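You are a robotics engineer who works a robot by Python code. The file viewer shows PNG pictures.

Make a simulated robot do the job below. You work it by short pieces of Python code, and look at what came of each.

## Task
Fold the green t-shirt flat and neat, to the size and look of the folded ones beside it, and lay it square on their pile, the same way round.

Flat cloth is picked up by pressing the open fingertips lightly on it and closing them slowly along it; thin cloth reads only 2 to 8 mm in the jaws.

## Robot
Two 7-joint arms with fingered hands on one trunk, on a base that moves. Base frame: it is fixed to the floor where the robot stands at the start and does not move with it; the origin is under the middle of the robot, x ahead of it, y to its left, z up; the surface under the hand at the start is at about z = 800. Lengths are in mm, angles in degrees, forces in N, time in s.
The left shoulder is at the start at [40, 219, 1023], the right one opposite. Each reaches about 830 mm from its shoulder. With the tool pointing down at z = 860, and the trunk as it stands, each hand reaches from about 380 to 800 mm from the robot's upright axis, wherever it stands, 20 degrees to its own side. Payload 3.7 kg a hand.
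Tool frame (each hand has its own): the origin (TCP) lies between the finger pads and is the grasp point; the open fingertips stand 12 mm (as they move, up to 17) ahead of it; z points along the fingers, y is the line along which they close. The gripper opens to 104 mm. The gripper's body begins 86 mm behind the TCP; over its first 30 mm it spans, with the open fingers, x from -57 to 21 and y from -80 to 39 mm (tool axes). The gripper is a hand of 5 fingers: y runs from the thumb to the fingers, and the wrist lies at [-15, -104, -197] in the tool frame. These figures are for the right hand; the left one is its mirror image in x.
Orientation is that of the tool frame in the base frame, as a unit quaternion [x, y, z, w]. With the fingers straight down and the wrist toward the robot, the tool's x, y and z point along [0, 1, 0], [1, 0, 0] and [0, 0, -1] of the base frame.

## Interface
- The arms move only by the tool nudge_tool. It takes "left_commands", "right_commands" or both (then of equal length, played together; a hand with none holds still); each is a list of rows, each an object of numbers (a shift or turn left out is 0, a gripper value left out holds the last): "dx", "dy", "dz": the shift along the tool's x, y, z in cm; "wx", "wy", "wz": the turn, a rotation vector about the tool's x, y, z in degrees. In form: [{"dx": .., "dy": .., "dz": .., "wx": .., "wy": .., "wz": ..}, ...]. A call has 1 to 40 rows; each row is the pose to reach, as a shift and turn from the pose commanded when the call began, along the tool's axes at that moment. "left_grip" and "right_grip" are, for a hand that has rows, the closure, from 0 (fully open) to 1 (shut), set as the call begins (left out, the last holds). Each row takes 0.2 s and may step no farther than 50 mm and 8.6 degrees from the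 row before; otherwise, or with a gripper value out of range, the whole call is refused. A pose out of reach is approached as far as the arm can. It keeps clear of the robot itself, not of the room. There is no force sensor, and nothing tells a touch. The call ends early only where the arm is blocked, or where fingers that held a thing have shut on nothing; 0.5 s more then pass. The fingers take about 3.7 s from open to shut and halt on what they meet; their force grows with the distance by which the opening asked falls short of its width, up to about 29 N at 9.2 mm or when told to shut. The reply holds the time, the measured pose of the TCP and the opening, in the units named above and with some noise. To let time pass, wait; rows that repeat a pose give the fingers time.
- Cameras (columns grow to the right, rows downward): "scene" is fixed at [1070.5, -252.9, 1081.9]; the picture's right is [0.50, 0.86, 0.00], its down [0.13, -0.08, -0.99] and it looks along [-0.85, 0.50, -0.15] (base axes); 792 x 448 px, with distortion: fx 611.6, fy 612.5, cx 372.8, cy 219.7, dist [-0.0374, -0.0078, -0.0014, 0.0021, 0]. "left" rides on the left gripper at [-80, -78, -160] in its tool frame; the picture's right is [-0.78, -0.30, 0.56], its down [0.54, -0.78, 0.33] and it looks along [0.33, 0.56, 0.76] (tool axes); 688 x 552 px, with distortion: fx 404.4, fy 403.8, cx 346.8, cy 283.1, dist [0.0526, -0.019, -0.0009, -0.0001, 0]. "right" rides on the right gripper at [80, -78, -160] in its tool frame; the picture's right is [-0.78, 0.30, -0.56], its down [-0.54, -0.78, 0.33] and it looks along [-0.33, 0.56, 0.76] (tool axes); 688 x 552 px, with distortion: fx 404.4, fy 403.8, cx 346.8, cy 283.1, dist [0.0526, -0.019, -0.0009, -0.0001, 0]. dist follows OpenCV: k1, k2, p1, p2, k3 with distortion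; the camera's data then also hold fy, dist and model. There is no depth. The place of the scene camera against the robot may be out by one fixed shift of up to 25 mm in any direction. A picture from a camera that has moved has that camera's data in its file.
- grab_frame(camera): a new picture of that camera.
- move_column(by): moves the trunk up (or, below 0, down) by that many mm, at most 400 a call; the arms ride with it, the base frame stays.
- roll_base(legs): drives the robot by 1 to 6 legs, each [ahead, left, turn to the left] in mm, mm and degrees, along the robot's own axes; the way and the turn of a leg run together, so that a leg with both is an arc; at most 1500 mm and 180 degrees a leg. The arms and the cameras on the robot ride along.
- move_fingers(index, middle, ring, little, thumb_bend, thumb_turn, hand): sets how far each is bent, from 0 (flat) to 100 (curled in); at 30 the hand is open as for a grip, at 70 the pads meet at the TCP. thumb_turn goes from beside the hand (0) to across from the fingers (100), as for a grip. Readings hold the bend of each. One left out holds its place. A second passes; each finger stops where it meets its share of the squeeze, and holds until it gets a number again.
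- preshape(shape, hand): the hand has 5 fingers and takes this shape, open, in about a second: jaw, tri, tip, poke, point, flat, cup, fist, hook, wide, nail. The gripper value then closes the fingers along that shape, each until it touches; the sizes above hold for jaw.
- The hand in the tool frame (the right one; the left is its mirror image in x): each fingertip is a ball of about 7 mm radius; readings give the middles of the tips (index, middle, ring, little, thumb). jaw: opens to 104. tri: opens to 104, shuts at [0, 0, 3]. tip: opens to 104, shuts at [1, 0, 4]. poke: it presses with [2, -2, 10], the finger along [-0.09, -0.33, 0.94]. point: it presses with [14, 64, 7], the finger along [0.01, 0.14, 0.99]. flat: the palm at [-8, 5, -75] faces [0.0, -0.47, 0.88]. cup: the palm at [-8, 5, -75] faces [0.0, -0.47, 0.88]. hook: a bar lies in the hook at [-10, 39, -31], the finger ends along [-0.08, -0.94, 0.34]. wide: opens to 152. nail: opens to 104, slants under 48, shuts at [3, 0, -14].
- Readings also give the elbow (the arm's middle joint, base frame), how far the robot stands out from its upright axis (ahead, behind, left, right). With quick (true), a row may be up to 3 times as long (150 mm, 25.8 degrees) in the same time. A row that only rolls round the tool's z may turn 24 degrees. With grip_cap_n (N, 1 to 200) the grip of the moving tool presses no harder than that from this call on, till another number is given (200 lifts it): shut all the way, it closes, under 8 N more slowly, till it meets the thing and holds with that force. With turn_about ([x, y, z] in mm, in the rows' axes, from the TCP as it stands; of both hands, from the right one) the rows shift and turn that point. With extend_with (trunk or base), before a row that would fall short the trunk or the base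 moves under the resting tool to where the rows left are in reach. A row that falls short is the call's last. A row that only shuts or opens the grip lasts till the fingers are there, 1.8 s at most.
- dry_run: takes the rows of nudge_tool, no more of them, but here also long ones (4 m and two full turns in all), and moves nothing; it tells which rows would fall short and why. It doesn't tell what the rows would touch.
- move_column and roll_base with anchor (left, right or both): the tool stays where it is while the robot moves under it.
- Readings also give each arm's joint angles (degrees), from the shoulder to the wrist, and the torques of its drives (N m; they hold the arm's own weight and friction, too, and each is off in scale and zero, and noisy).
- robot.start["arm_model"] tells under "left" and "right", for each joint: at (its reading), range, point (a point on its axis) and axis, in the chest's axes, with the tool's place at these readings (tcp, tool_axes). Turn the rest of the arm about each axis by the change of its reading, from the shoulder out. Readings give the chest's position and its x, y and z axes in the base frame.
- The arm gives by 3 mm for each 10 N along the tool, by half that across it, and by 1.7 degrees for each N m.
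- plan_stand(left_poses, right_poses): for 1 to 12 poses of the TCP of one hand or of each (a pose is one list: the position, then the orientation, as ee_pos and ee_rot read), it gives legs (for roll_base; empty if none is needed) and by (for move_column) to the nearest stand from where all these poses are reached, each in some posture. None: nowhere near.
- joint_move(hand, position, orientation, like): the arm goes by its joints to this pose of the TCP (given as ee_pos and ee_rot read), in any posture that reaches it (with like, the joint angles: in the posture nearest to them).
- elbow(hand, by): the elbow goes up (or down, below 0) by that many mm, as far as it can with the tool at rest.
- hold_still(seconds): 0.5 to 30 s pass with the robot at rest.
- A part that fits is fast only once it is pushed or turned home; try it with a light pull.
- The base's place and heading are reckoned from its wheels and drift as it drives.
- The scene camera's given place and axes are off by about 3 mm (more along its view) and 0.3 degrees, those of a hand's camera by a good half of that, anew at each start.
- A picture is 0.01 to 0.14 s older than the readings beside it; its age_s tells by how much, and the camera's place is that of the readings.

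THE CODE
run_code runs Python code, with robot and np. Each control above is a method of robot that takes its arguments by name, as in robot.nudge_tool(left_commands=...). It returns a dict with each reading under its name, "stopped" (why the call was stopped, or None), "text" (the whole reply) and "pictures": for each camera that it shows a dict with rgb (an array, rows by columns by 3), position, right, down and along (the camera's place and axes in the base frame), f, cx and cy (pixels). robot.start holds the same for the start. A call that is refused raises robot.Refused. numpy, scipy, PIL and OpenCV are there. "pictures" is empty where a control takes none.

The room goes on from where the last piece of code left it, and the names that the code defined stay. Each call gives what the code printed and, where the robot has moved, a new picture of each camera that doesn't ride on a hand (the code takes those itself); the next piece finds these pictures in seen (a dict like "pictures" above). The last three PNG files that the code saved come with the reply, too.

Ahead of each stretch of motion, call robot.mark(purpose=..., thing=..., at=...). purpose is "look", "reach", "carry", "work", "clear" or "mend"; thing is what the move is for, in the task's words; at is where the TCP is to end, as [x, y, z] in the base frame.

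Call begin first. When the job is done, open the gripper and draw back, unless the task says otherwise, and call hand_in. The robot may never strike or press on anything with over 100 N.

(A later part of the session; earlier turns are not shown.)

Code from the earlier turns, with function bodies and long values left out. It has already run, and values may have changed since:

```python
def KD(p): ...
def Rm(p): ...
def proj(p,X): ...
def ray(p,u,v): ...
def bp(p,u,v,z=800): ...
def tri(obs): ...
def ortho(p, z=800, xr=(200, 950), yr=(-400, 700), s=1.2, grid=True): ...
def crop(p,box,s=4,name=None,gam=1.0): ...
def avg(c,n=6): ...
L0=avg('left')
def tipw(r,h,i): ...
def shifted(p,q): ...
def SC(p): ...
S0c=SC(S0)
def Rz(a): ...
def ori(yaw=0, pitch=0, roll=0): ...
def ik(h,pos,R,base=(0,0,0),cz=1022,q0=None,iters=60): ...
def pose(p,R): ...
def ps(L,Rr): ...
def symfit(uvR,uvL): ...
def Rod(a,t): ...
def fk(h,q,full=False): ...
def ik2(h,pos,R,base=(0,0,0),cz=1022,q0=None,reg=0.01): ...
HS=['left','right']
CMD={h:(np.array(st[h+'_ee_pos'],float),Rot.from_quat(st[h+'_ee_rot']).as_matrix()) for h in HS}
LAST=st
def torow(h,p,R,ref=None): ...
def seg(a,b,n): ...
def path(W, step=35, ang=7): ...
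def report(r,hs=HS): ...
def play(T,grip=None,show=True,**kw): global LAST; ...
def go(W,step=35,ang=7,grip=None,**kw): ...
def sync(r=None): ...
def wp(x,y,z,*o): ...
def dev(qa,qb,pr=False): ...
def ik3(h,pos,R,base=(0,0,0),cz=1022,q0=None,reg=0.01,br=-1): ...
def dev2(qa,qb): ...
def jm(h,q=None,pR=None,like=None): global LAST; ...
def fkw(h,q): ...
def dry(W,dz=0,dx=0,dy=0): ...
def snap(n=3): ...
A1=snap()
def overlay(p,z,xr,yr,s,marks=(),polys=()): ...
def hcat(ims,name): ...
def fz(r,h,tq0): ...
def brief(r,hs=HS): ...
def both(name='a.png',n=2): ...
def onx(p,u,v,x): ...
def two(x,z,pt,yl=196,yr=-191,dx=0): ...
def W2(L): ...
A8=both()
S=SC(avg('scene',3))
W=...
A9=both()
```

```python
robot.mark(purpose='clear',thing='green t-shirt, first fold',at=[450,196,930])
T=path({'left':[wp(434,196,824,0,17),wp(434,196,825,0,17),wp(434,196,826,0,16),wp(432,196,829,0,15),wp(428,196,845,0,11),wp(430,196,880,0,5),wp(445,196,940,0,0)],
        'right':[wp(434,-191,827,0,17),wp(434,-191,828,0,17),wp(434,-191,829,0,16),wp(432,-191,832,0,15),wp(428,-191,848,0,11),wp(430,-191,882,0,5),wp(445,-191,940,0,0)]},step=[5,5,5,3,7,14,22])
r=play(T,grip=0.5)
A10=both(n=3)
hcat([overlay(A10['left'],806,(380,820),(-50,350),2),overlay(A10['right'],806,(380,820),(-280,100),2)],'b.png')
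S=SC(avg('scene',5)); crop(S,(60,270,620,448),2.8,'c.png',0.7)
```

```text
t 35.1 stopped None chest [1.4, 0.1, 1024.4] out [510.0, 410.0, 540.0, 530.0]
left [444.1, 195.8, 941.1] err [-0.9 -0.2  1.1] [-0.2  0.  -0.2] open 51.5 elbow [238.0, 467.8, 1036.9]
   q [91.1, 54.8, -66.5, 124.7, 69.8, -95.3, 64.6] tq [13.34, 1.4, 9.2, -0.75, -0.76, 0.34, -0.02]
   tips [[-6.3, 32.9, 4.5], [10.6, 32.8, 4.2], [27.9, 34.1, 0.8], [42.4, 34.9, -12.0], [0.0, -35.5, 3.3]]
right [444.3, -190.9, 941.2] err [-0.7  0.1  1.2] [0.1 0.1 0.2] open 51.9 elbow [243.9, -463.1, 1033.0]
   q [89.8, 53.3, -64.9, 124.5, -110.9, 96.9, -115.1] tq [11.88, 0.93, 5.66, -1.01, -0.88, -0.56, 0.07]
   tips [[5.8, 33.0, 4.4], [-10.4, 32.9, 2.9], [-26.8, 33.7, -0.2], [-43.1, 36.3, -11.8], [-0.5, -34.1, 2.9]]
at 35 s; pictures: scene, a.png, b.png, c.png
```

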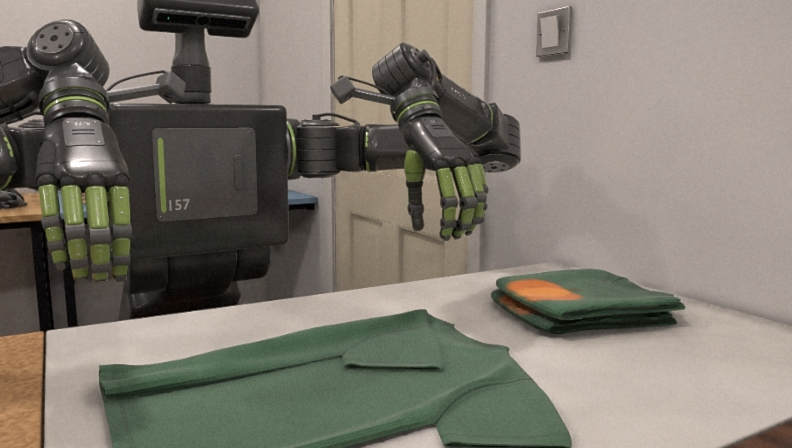

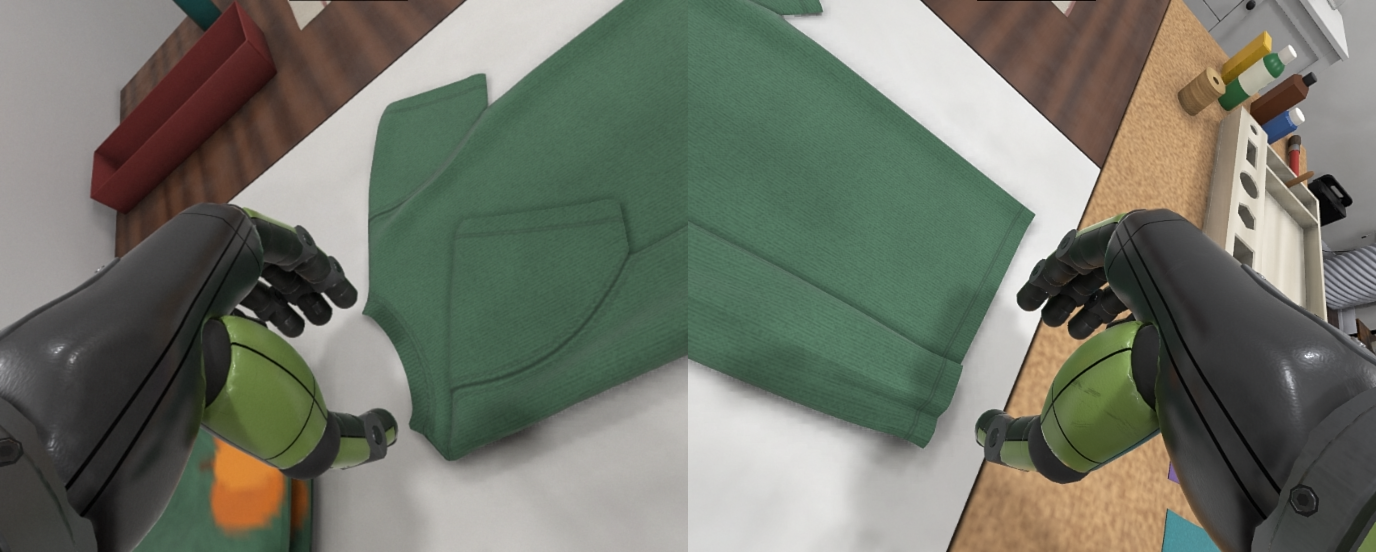

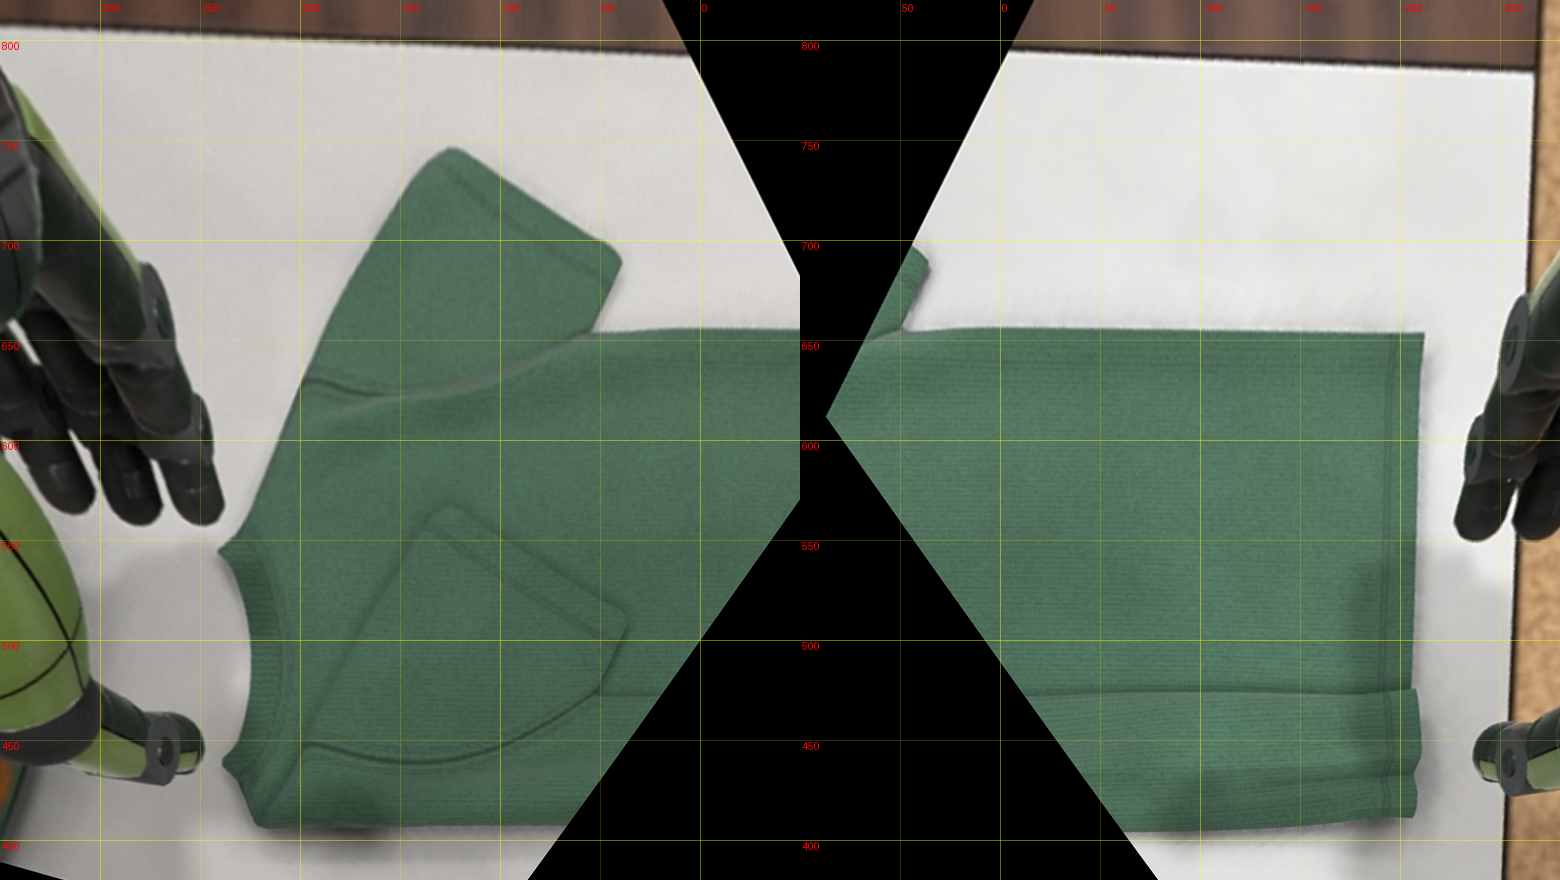

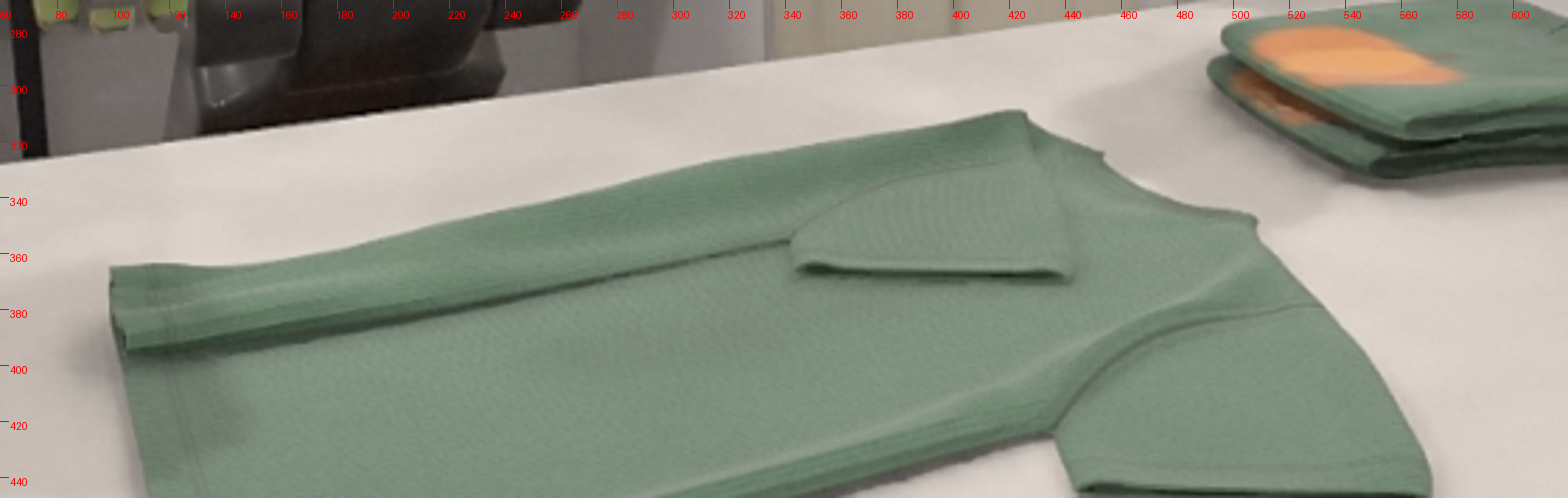

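```python
hcat([overlay(p,834,(350,640),(280,600),1.7) for p in [A10['left'],A8['left'],A1['left']]],'a.png')
hcat([overlay(p,834,(350,640),(280,600),2.4) for p in [S0c,L0]],'b.png')
hcat([overlay(p,812,(360,780),(-240,280),1.5) for p in [S]],'c.png')
W={'left':[wp(742,118,860,0,0),wp(742,118,811,0,-2),wp(590,118,945,0,10),wp(450,118,835,0,20)],'right':[wp(650,-188,860,0,0),wp(650,-188,813,0,-2),wp(590,-188,860,0,10),wp(540,-188,830,0,25)]}
dry(W)
```

```text
every row is in reach
at 35 s; pictures: scene, a.png, b.png, c.png
```

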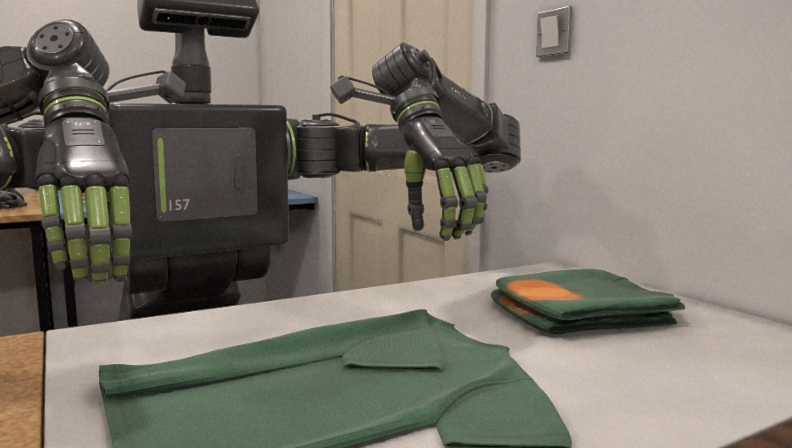

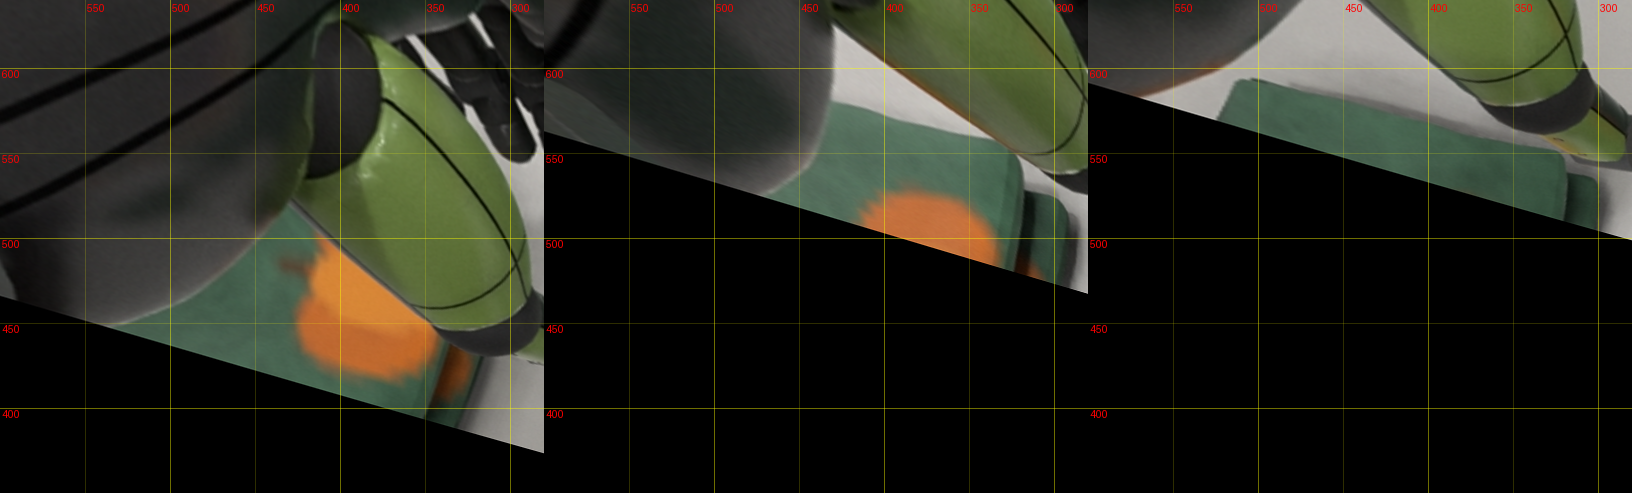

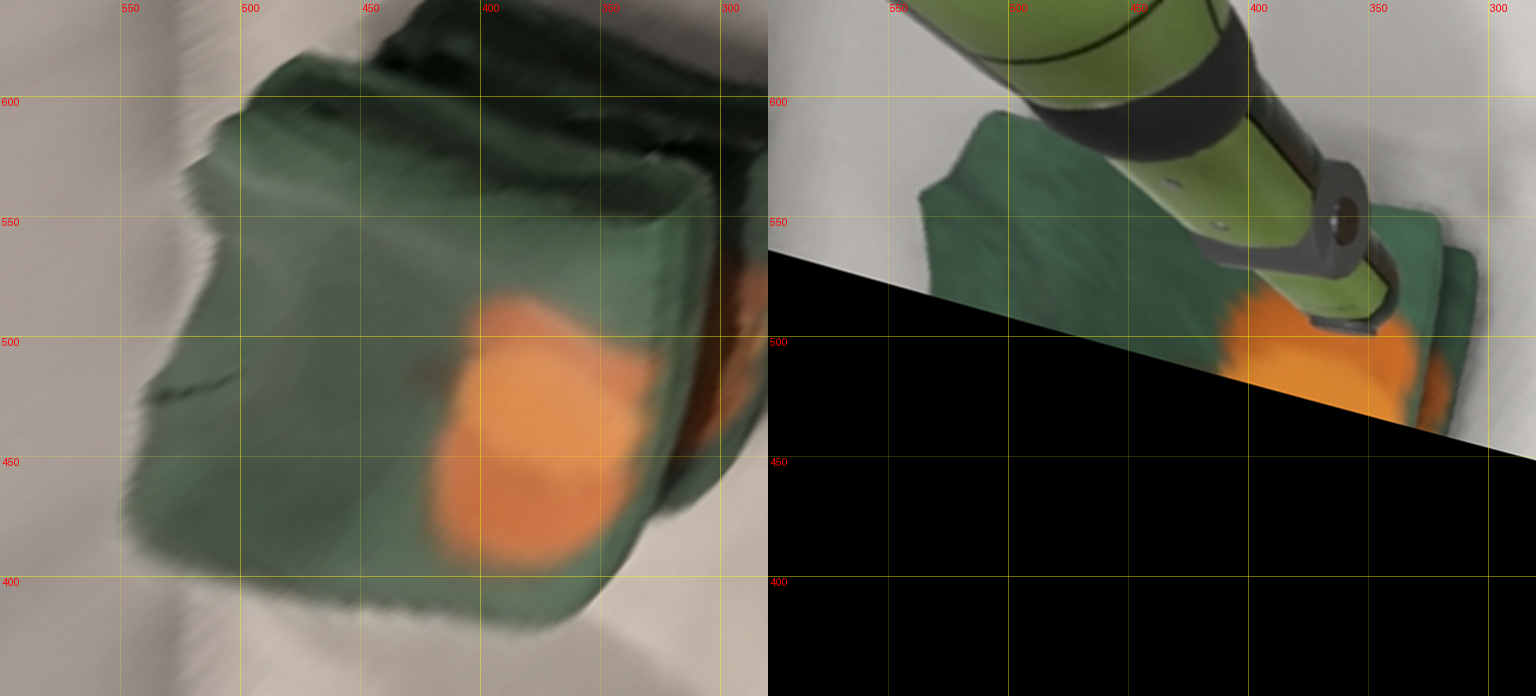

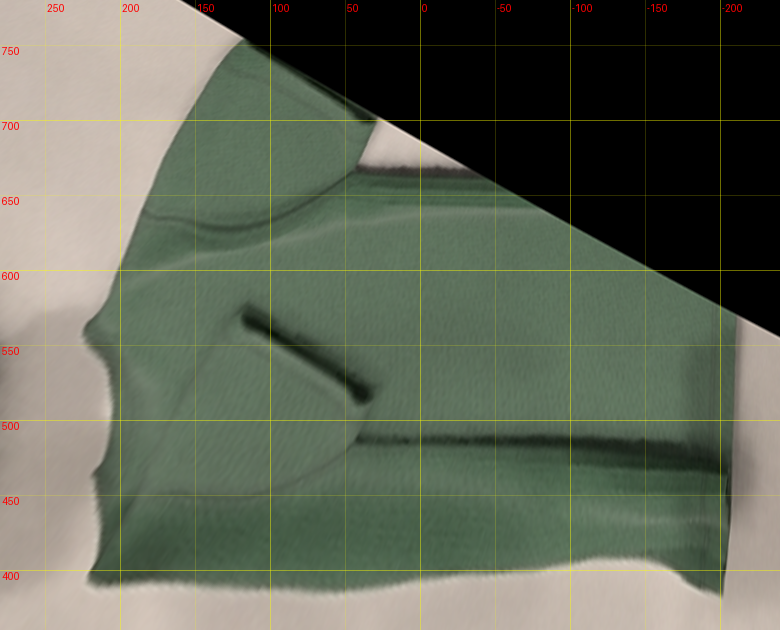

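```python
robot.mark(purpose='reach',thing='green t-shirt, far cuff and far hem corner',at=[742,116,812])
W={'left':[wp(640,145,915,0,0),wp(720,120,872,0,-1),wp(738,116,845,0,-2)],'right':[wp(580,-189,910,0,0),wp(635,-188,872,0,-1),wp(647,-188,848,0,-2)]}
r=go(W,step=[40,30,16],grip=0.6)
A11=both(n=3)
hcat([overlay(A11['left'],805,(620,800),(20,220),3.5,[tipw(LAST,'left',i) for i in [0,1,2,4]]),overlay(A11['right'],808,(550,730),(-280,-80),3.5,[tipw(LAST,'right',i) for i in [0,1,2,4]])],'b.png')
```

```text
t 38.8 stopped None chest [3.3, -0.6, 1023.2] out [800.0, 410.0, 290.0, 450.0]
left [737.4, 116.5, 845.6] err [-0.6  0.5  0.6] [-0.1 -0.1 -0.2] open 42.0 elbow [357.9, 221.8, 1022.1]
   q [88.6, 4.0, -73.0, 26.7, 60.6, -63.4, 24.1] tq [23.72, 0.24, 5.34, 1.01, -0.3, 0.62, -0.09]
   tips [[-5.8, 27.8, 4.0], [11.2, 28.3, 3.0], [26.6, 28.7, 0.1], [41.9, 29.9, -12.0], [-0.4, -27.7, 3.4]]
right [646.2, -188.3, 850.3] err [-0.8 -0.3  2.3] [-0.1 -0.1  0. ] open 41.5 elbow [315.0, -376.0, 997.1]
   q [83.3, 33.1, -72.9, 75.9, -122.2, 74.7, -138.2] tq [17.56, 1.37, 6.28, 0.37, -0.52, -0.73, 0.03]
   tips [[6.3, 27.1, 3.8], [-11.1, 27.5, 3.9], [-27.3, 29.2, 0.4], [-42.2, 31.4, -12.1], [0.2, -28.8, 3.6]]
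at 39 s; pictures: scene, a.png, b.png
```

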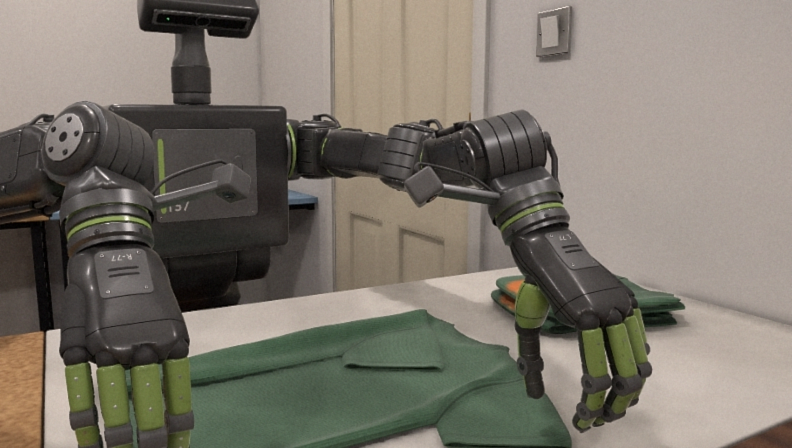

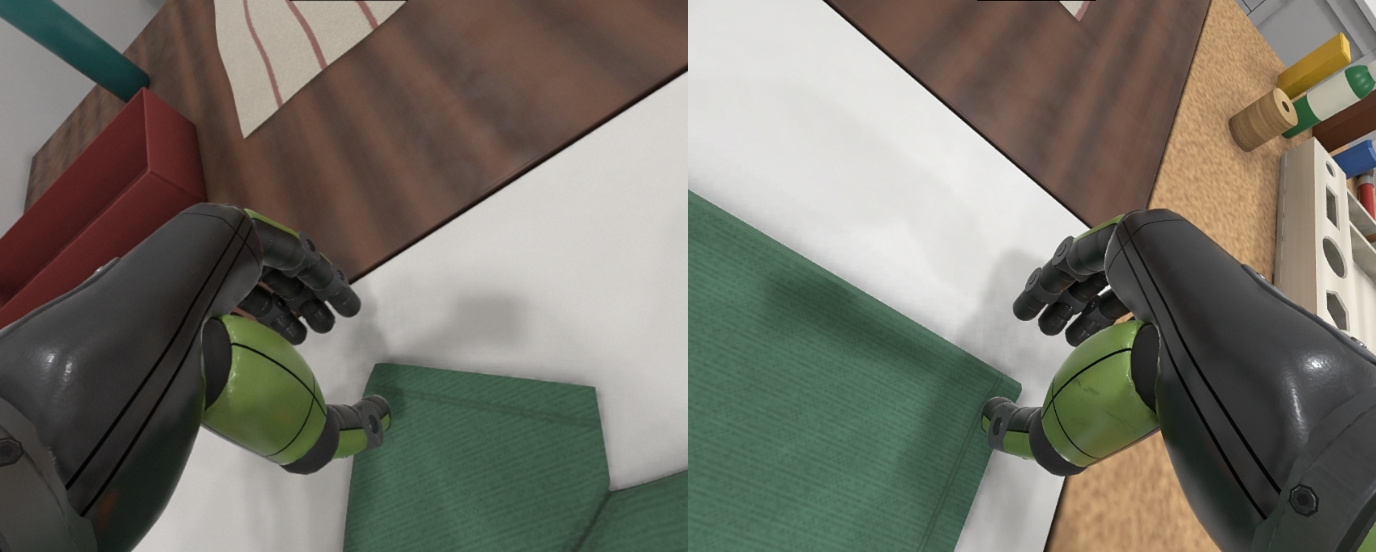

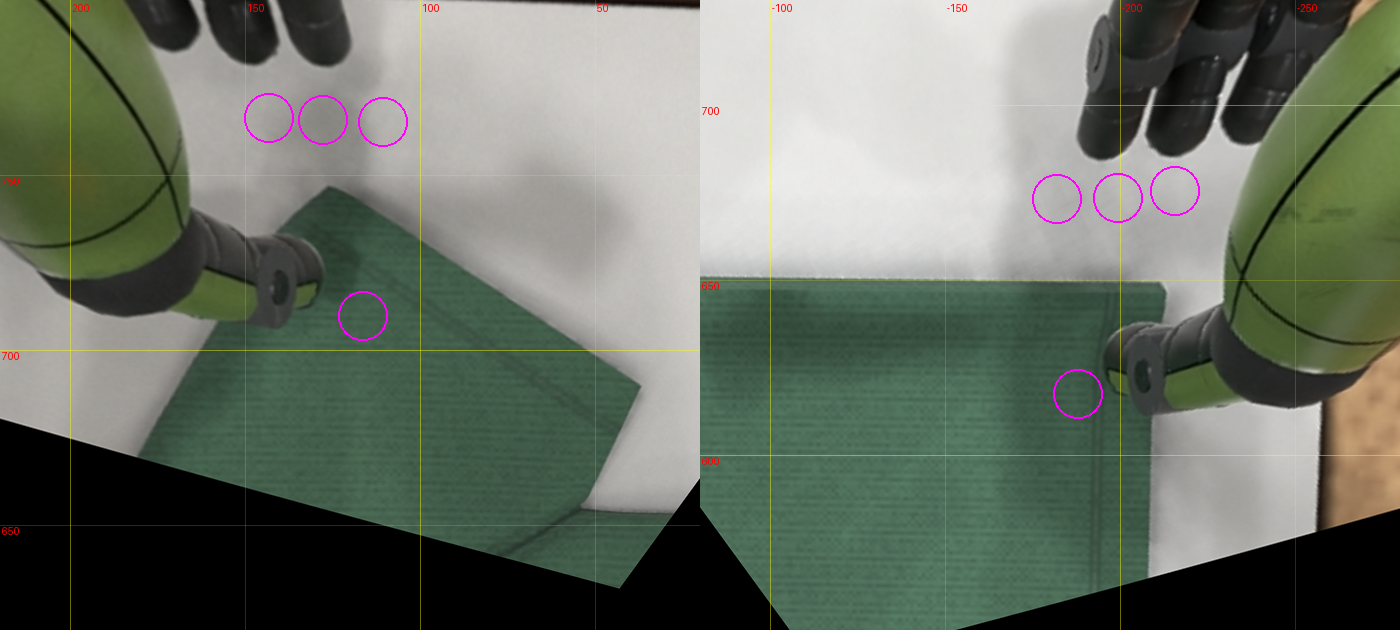

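```python
r=go({'left':[wp(738,117,822,0,-2)],'right':[wp(647,-188,824,0,-2)]},step=12,show=False)
TQ0={h:np.array(r[h+'_joint torques']) for h in HS}; brief(r)
r=go({'left':[wp(738,117,811,0,-2)],'right':[wp(647,-188,813,0,-2)]},step=4,show=False); brief(r)
A12=both()
```

```text
left cmd z 822.0 pos [737.5, 116.4, 822.7] open 42.0 tq [23.48, 1.21, 4.92, 1.66, -0.38, 0.62, 0.01] F [0. 0. 0.] tipz [4.0, 3.0, 0.1, -12.0, 3.4]
right cmd z 824.0 pos [646.2, -188.1, 825.4] open 41.5 tq [17.31, 1.57, 6.36, 0.74, -0.64, -0.74, 0.08] F [0. 0. 0.] tipz [3.8, 3.9, 0.4, -12.1, 3.6]
left cmd z 811.0 pos [737.6, 116.4, 814.2] open 41.9 tq [21.2, 0.45, 5.32, 1.06, -0.36, 0.41, -0.07] F [ 0.8 -1.  -3.4] tipz [4.0, 3.0, 0.1, -12.0, 3.4]
right cmd z 813.0 pos [646.9, -188.1, 817.8] open 41.5 tq [14.93, 1.12, 4.62, 0.28, -0.34, -0.45, 0.01] F [ 0.9  0.6 -4.6] tipz [3.8, 3.9, 0.4, -12.1, 3.6]
at 41 s; pictures: scene, a.png
```

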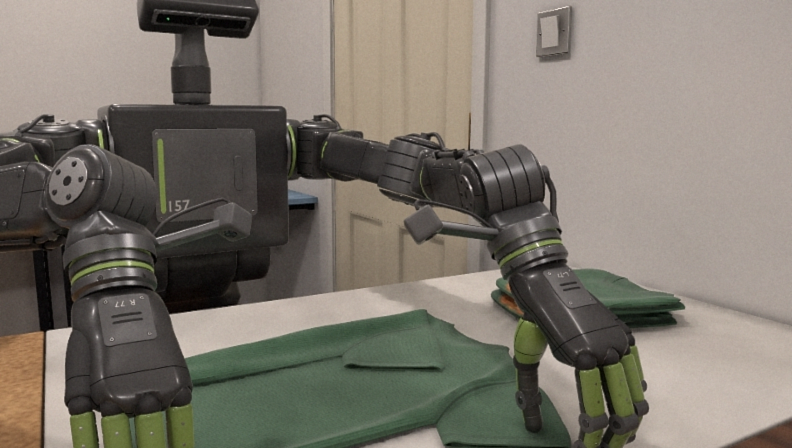

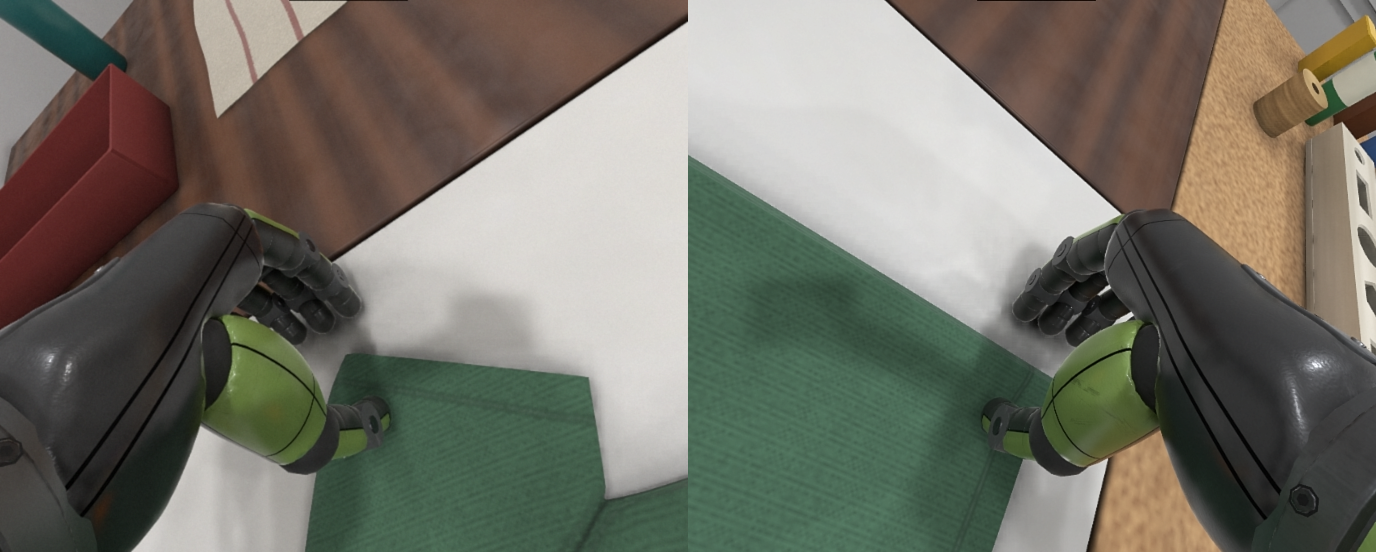

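```python
r=play({h:[CMD[h]]*9 for h in HS},grip=1.0,show=False); brief(r); report(r)
A13=both()
robot.mark(purpose='work',thing='green t-shirt: fold the second side over',at=[455,117,835])
r=go({'left':[wp(735,117,828,0,-1),wp(718,117,865,0,0)],'right':[wp(646,-188,822,0,-1),wp(638,-188,836,0,0)]},step=[9,14])
A14=both('b.png')
```

```text
left cmd z 811.0 pos [736.6, 116.6, 814.4] open 0.0 tq [21.13, 1.14, 4.39, 1.17, -0.32, 0.49, -0.05] F [ 1.2 -0.2 -3.8] tipz [3.3, 4.1, -0.4, -12.5, 3.3]
right cmd z 813.0 pos [646.7, -187.4, 817.4] open 0.0 tq [15.93, 1.96, 4.69, -0.28, -0.63, -0.37, -0.05] F [ 1.5 -0.8 -3.4] tipz [3.9, 4.4, 0.0, -11.9, 3.4]
t 44.3 stopped None chest [2.2, -0.4, 1023.3] out [780.0, 410.0, 290.0, 450.0]
left [736.6, 116.6, 814.4] err [-1.4 -0.4  3.4] [-0.1 -0.1 -0.2] open 0.0 elbow [356.9, 222.1, 1005.1]
   q [85.5, 4.0, -73.0, 26.7, 59.2, -60.6, 24.7] tq [21.13, 1.14, 4.39, 1.17, -0.32, 0.49, -0.05]
   tips [[-6.9, 0.4, 3.3], [9.0, 2.6, 4.1], [27.4, 0.1, -0.4], [43.1, 0.5, -12.5], [1.8, -8.2, 3.3]]
right [646.7, -187.4, 817.4] err [-0.3  0.6  4.4] [ 0.1 -0.3 -0. ] open 0.0 elbow [313.0, -376.1, 982.1]
   q [80.2, 33.1, -74.2, 75.7, -124.1, 71.2, -137.1] tq [15.93, 1.96, 4.69, -0.28, -0.63, -0.37, -0.05]
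   tips [[6.2, 2.3, 3.9], [-13.1, 1.0, 4.4], [-27.3, 0.1, 0.0], [-42.0, 3.0, -11.9], [-1.3, -6.1, 3.4]]
t 46.5 stopped None chest [2.9, -0.7, 1020.8] out [760.0, 420.0, 340.0, 460.0]
left [717.4, 115.9, 865.9] err [-0.6 -1.1  0.9] [-0.1  0.2 -0.1] open 0.0 elbow [354.2, 267.9, 1022.0]
   q [89.2, 12.4, -75.9, 45.2, 59.7, -67.9, 34.1] tq [23.73, 1.04, 7.61, 0.63, -0.43, 0.54, -0.08]
   tips [[-6.9, 0.4, 3.3], [9.0, 2.6, 4.1], [27.4, 0.1, -0.4], [43.1, 0.5, -12.5], [1.4, -8.5, 2.5]]
right [637.5, -188.6, 837.6] err [-0.5 -0.6  1.6] [ 0.1  0.2 -0. ] open 0.0 elbow [307.9, -387.1, 988.1]
   q [81.7, 35.4, -73.5, 80.7, -124.3, 73.3, -135.0] tq [17.27, 1.44, 6.7, 0.55, -0.63, -0.69, 0.01]
   tips [[6.2, 2.3, 3.9], [-13.1, 1.0, 4.4], [-27.3, 0.1, 0.0], [-42.0, 3.0, -11.9], [-1.3, -6.1, 3.4]]
at 47 s; pictures: scene, a.png, b.png
```

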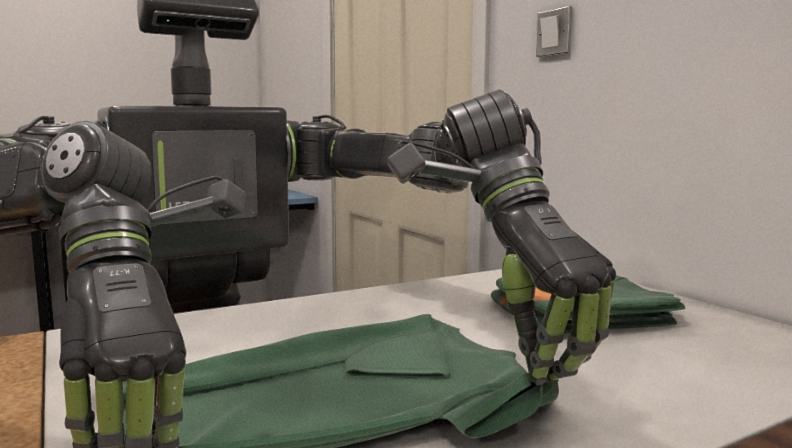

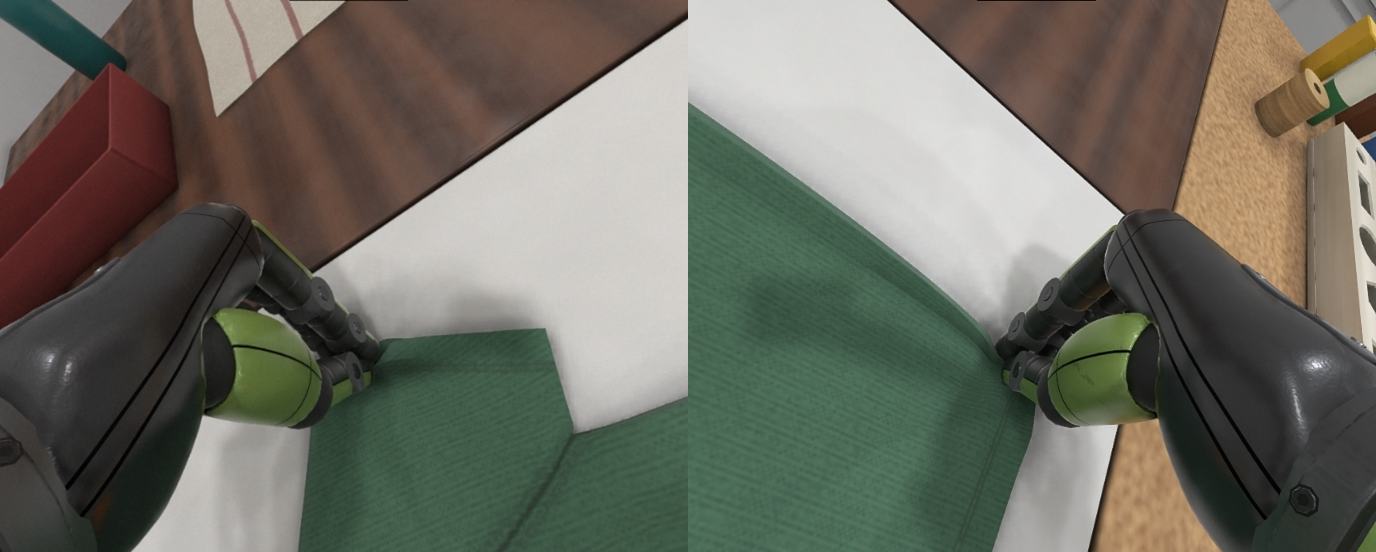

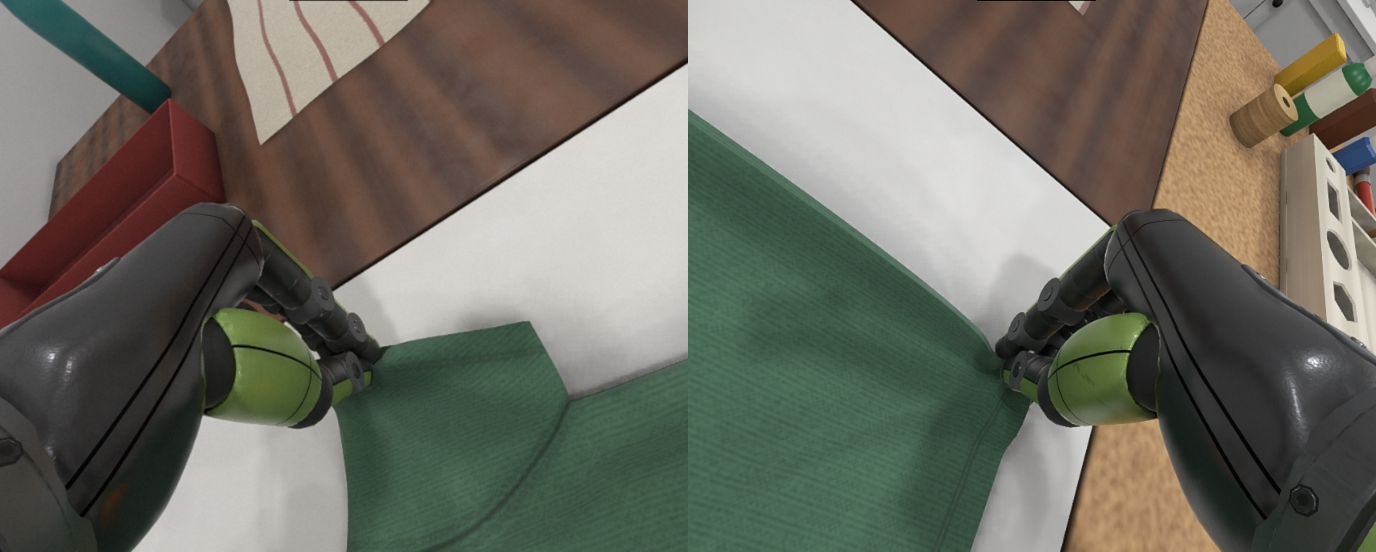

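```python
S1=S; S=SC(avg('scene',5))
crop(S,(400,320,620,448),6,'a.png',0.6)
hcat([overlay(p,812,(360,780),(-240,280),1.5) for p in [S1,S]],'b.png')
crop(A14['right'],(200,280,420,520),4,'c.png',0.7)
```

```text
at 47 s; pictures: a.png, b.png, c.png
```

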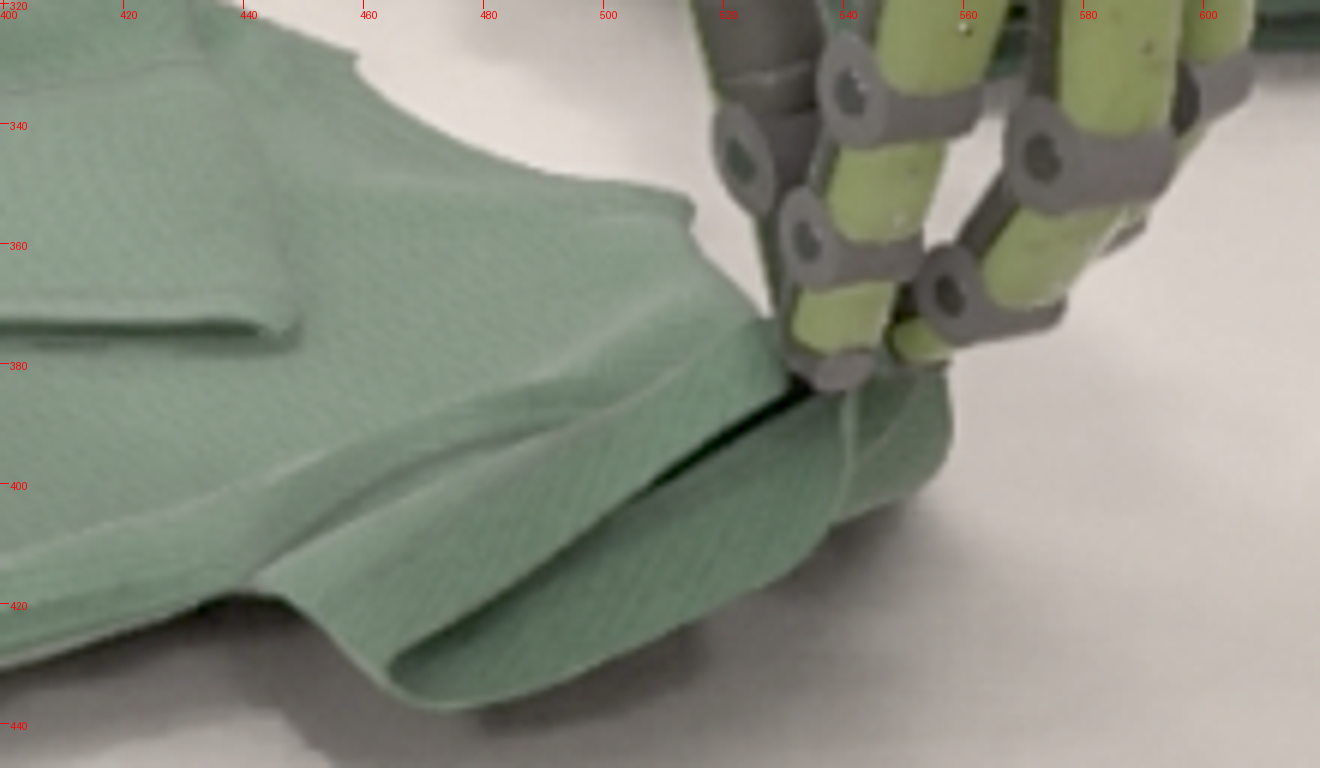

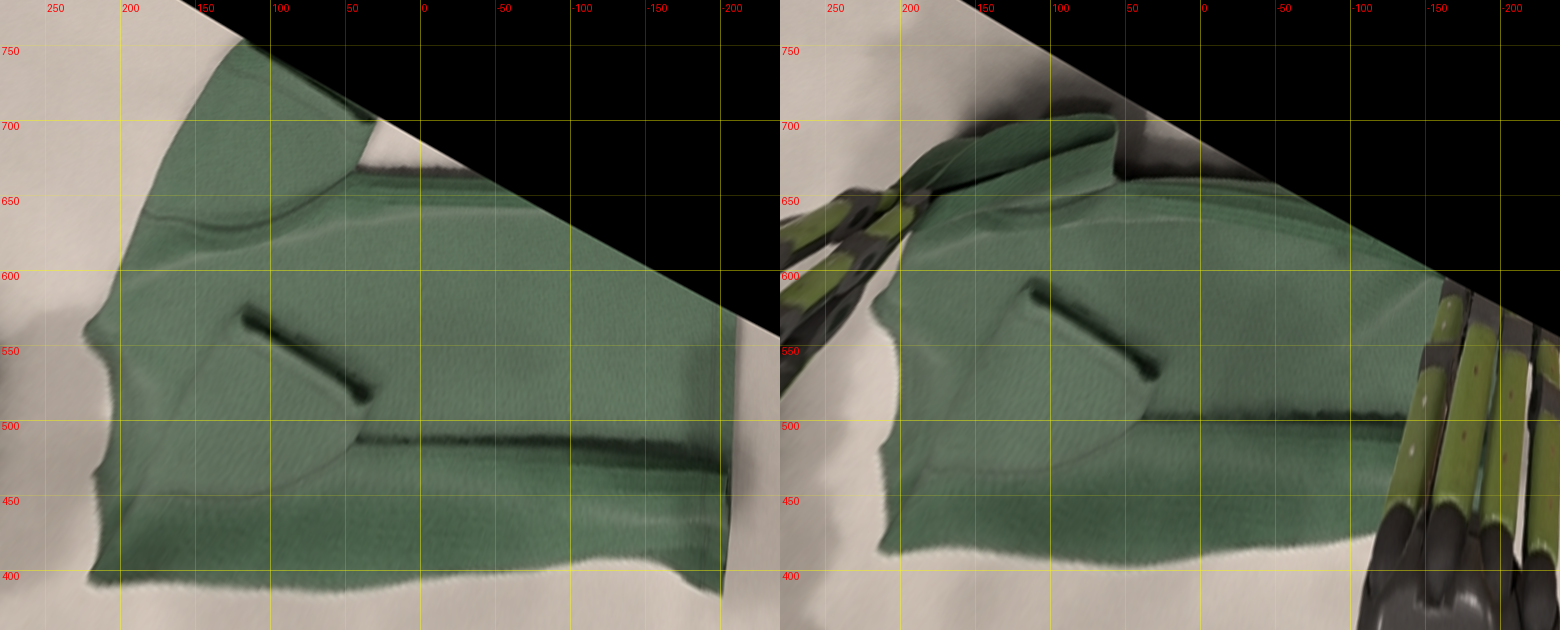

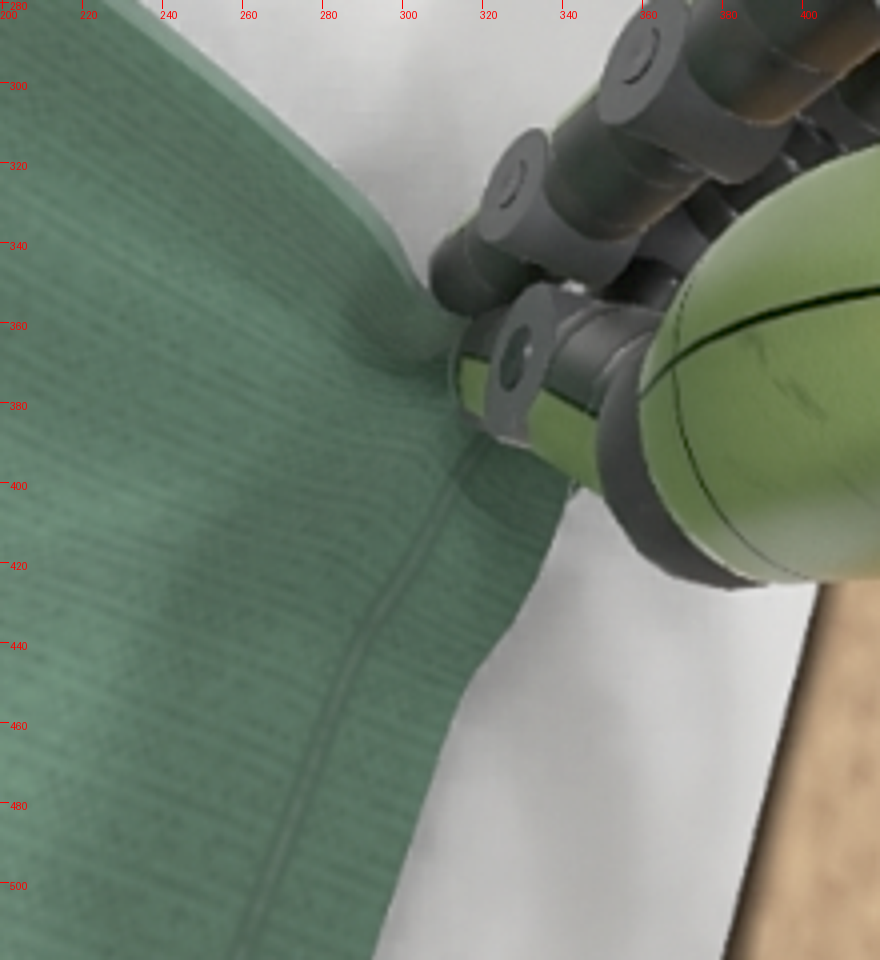

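```python
W={'left':[wp(675,115,905,0,4),wp(610,114,925,0,10),wp(550,114,900,0,16),wp(505,114,858,0,20),wp(490,114,840,0,20)],
   'right':[wp(624,-189,845,0,4),wp(606,-190,848,0,10),wp(591,-190,844,0,17),wp(580,-190,836,0,23),wp(574,-190,831,0,25)]}
dry(W)
r=go(W,step=[20,20,20,18,10])
A15=both(n=3)
hcat([overlay(A15['left'],812,(380,700),(-100,280),2.2),overlay(A15['right'],812,(380,700),(-280,50),2.2)],'b.png')
S=SC(avg('scene',5)); crop(S,(60,270,620,448),2.8,'c.png',0.7)
```

```text
every row is in reach
t 50.7 stopped None chest [1.6, -0.1, 1022.6] out [600.0, 420.0, 480.0, 520.0]
left [489.2, 114.1, 841.1] err [-0.8  0.1  1.1] [ 0.  -0.2  0. ] open 0.0 elbow [281.9, 420.2, 976.0]
   q [78.4, 42.7, -84.4, 129.5, 24.9, -88.6, 84.9] tq [15.03, 1.1, 9.91, 0.41, -0.89, 0.13, -0.06]
   tips [[-6.9, 0.4, 3.3], [9.3, 2.6, 4.2], [27.4, 0.1, -0.4], [43.1, 0.5, -12.5], [1.3, -7.0, 3.2]]
right [573.7, -190.1, 832.6] err [-0.3 -0.1  1.6] [-0.1  0.2  0.2] open 0.0 elbow [240.9, -455.0, 952.9]
   q [69.5, 51.4, -75.4, 115.7, -159.5, 67.7, -107.7] tq [13.28, 2.57, 6.49, 0.66, -0.95, -0.45, 0.0]
   tips [[7.6, 1.7, 3.6], [-12.9, 4.0, 3.8], [-27.3, 0.1, 0.0], [-42.0, 3.0, -11.9], [-1.9, -4.7, 3.2]]
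at 51 s; pictures: scene, a.png, b.png, c.png
```

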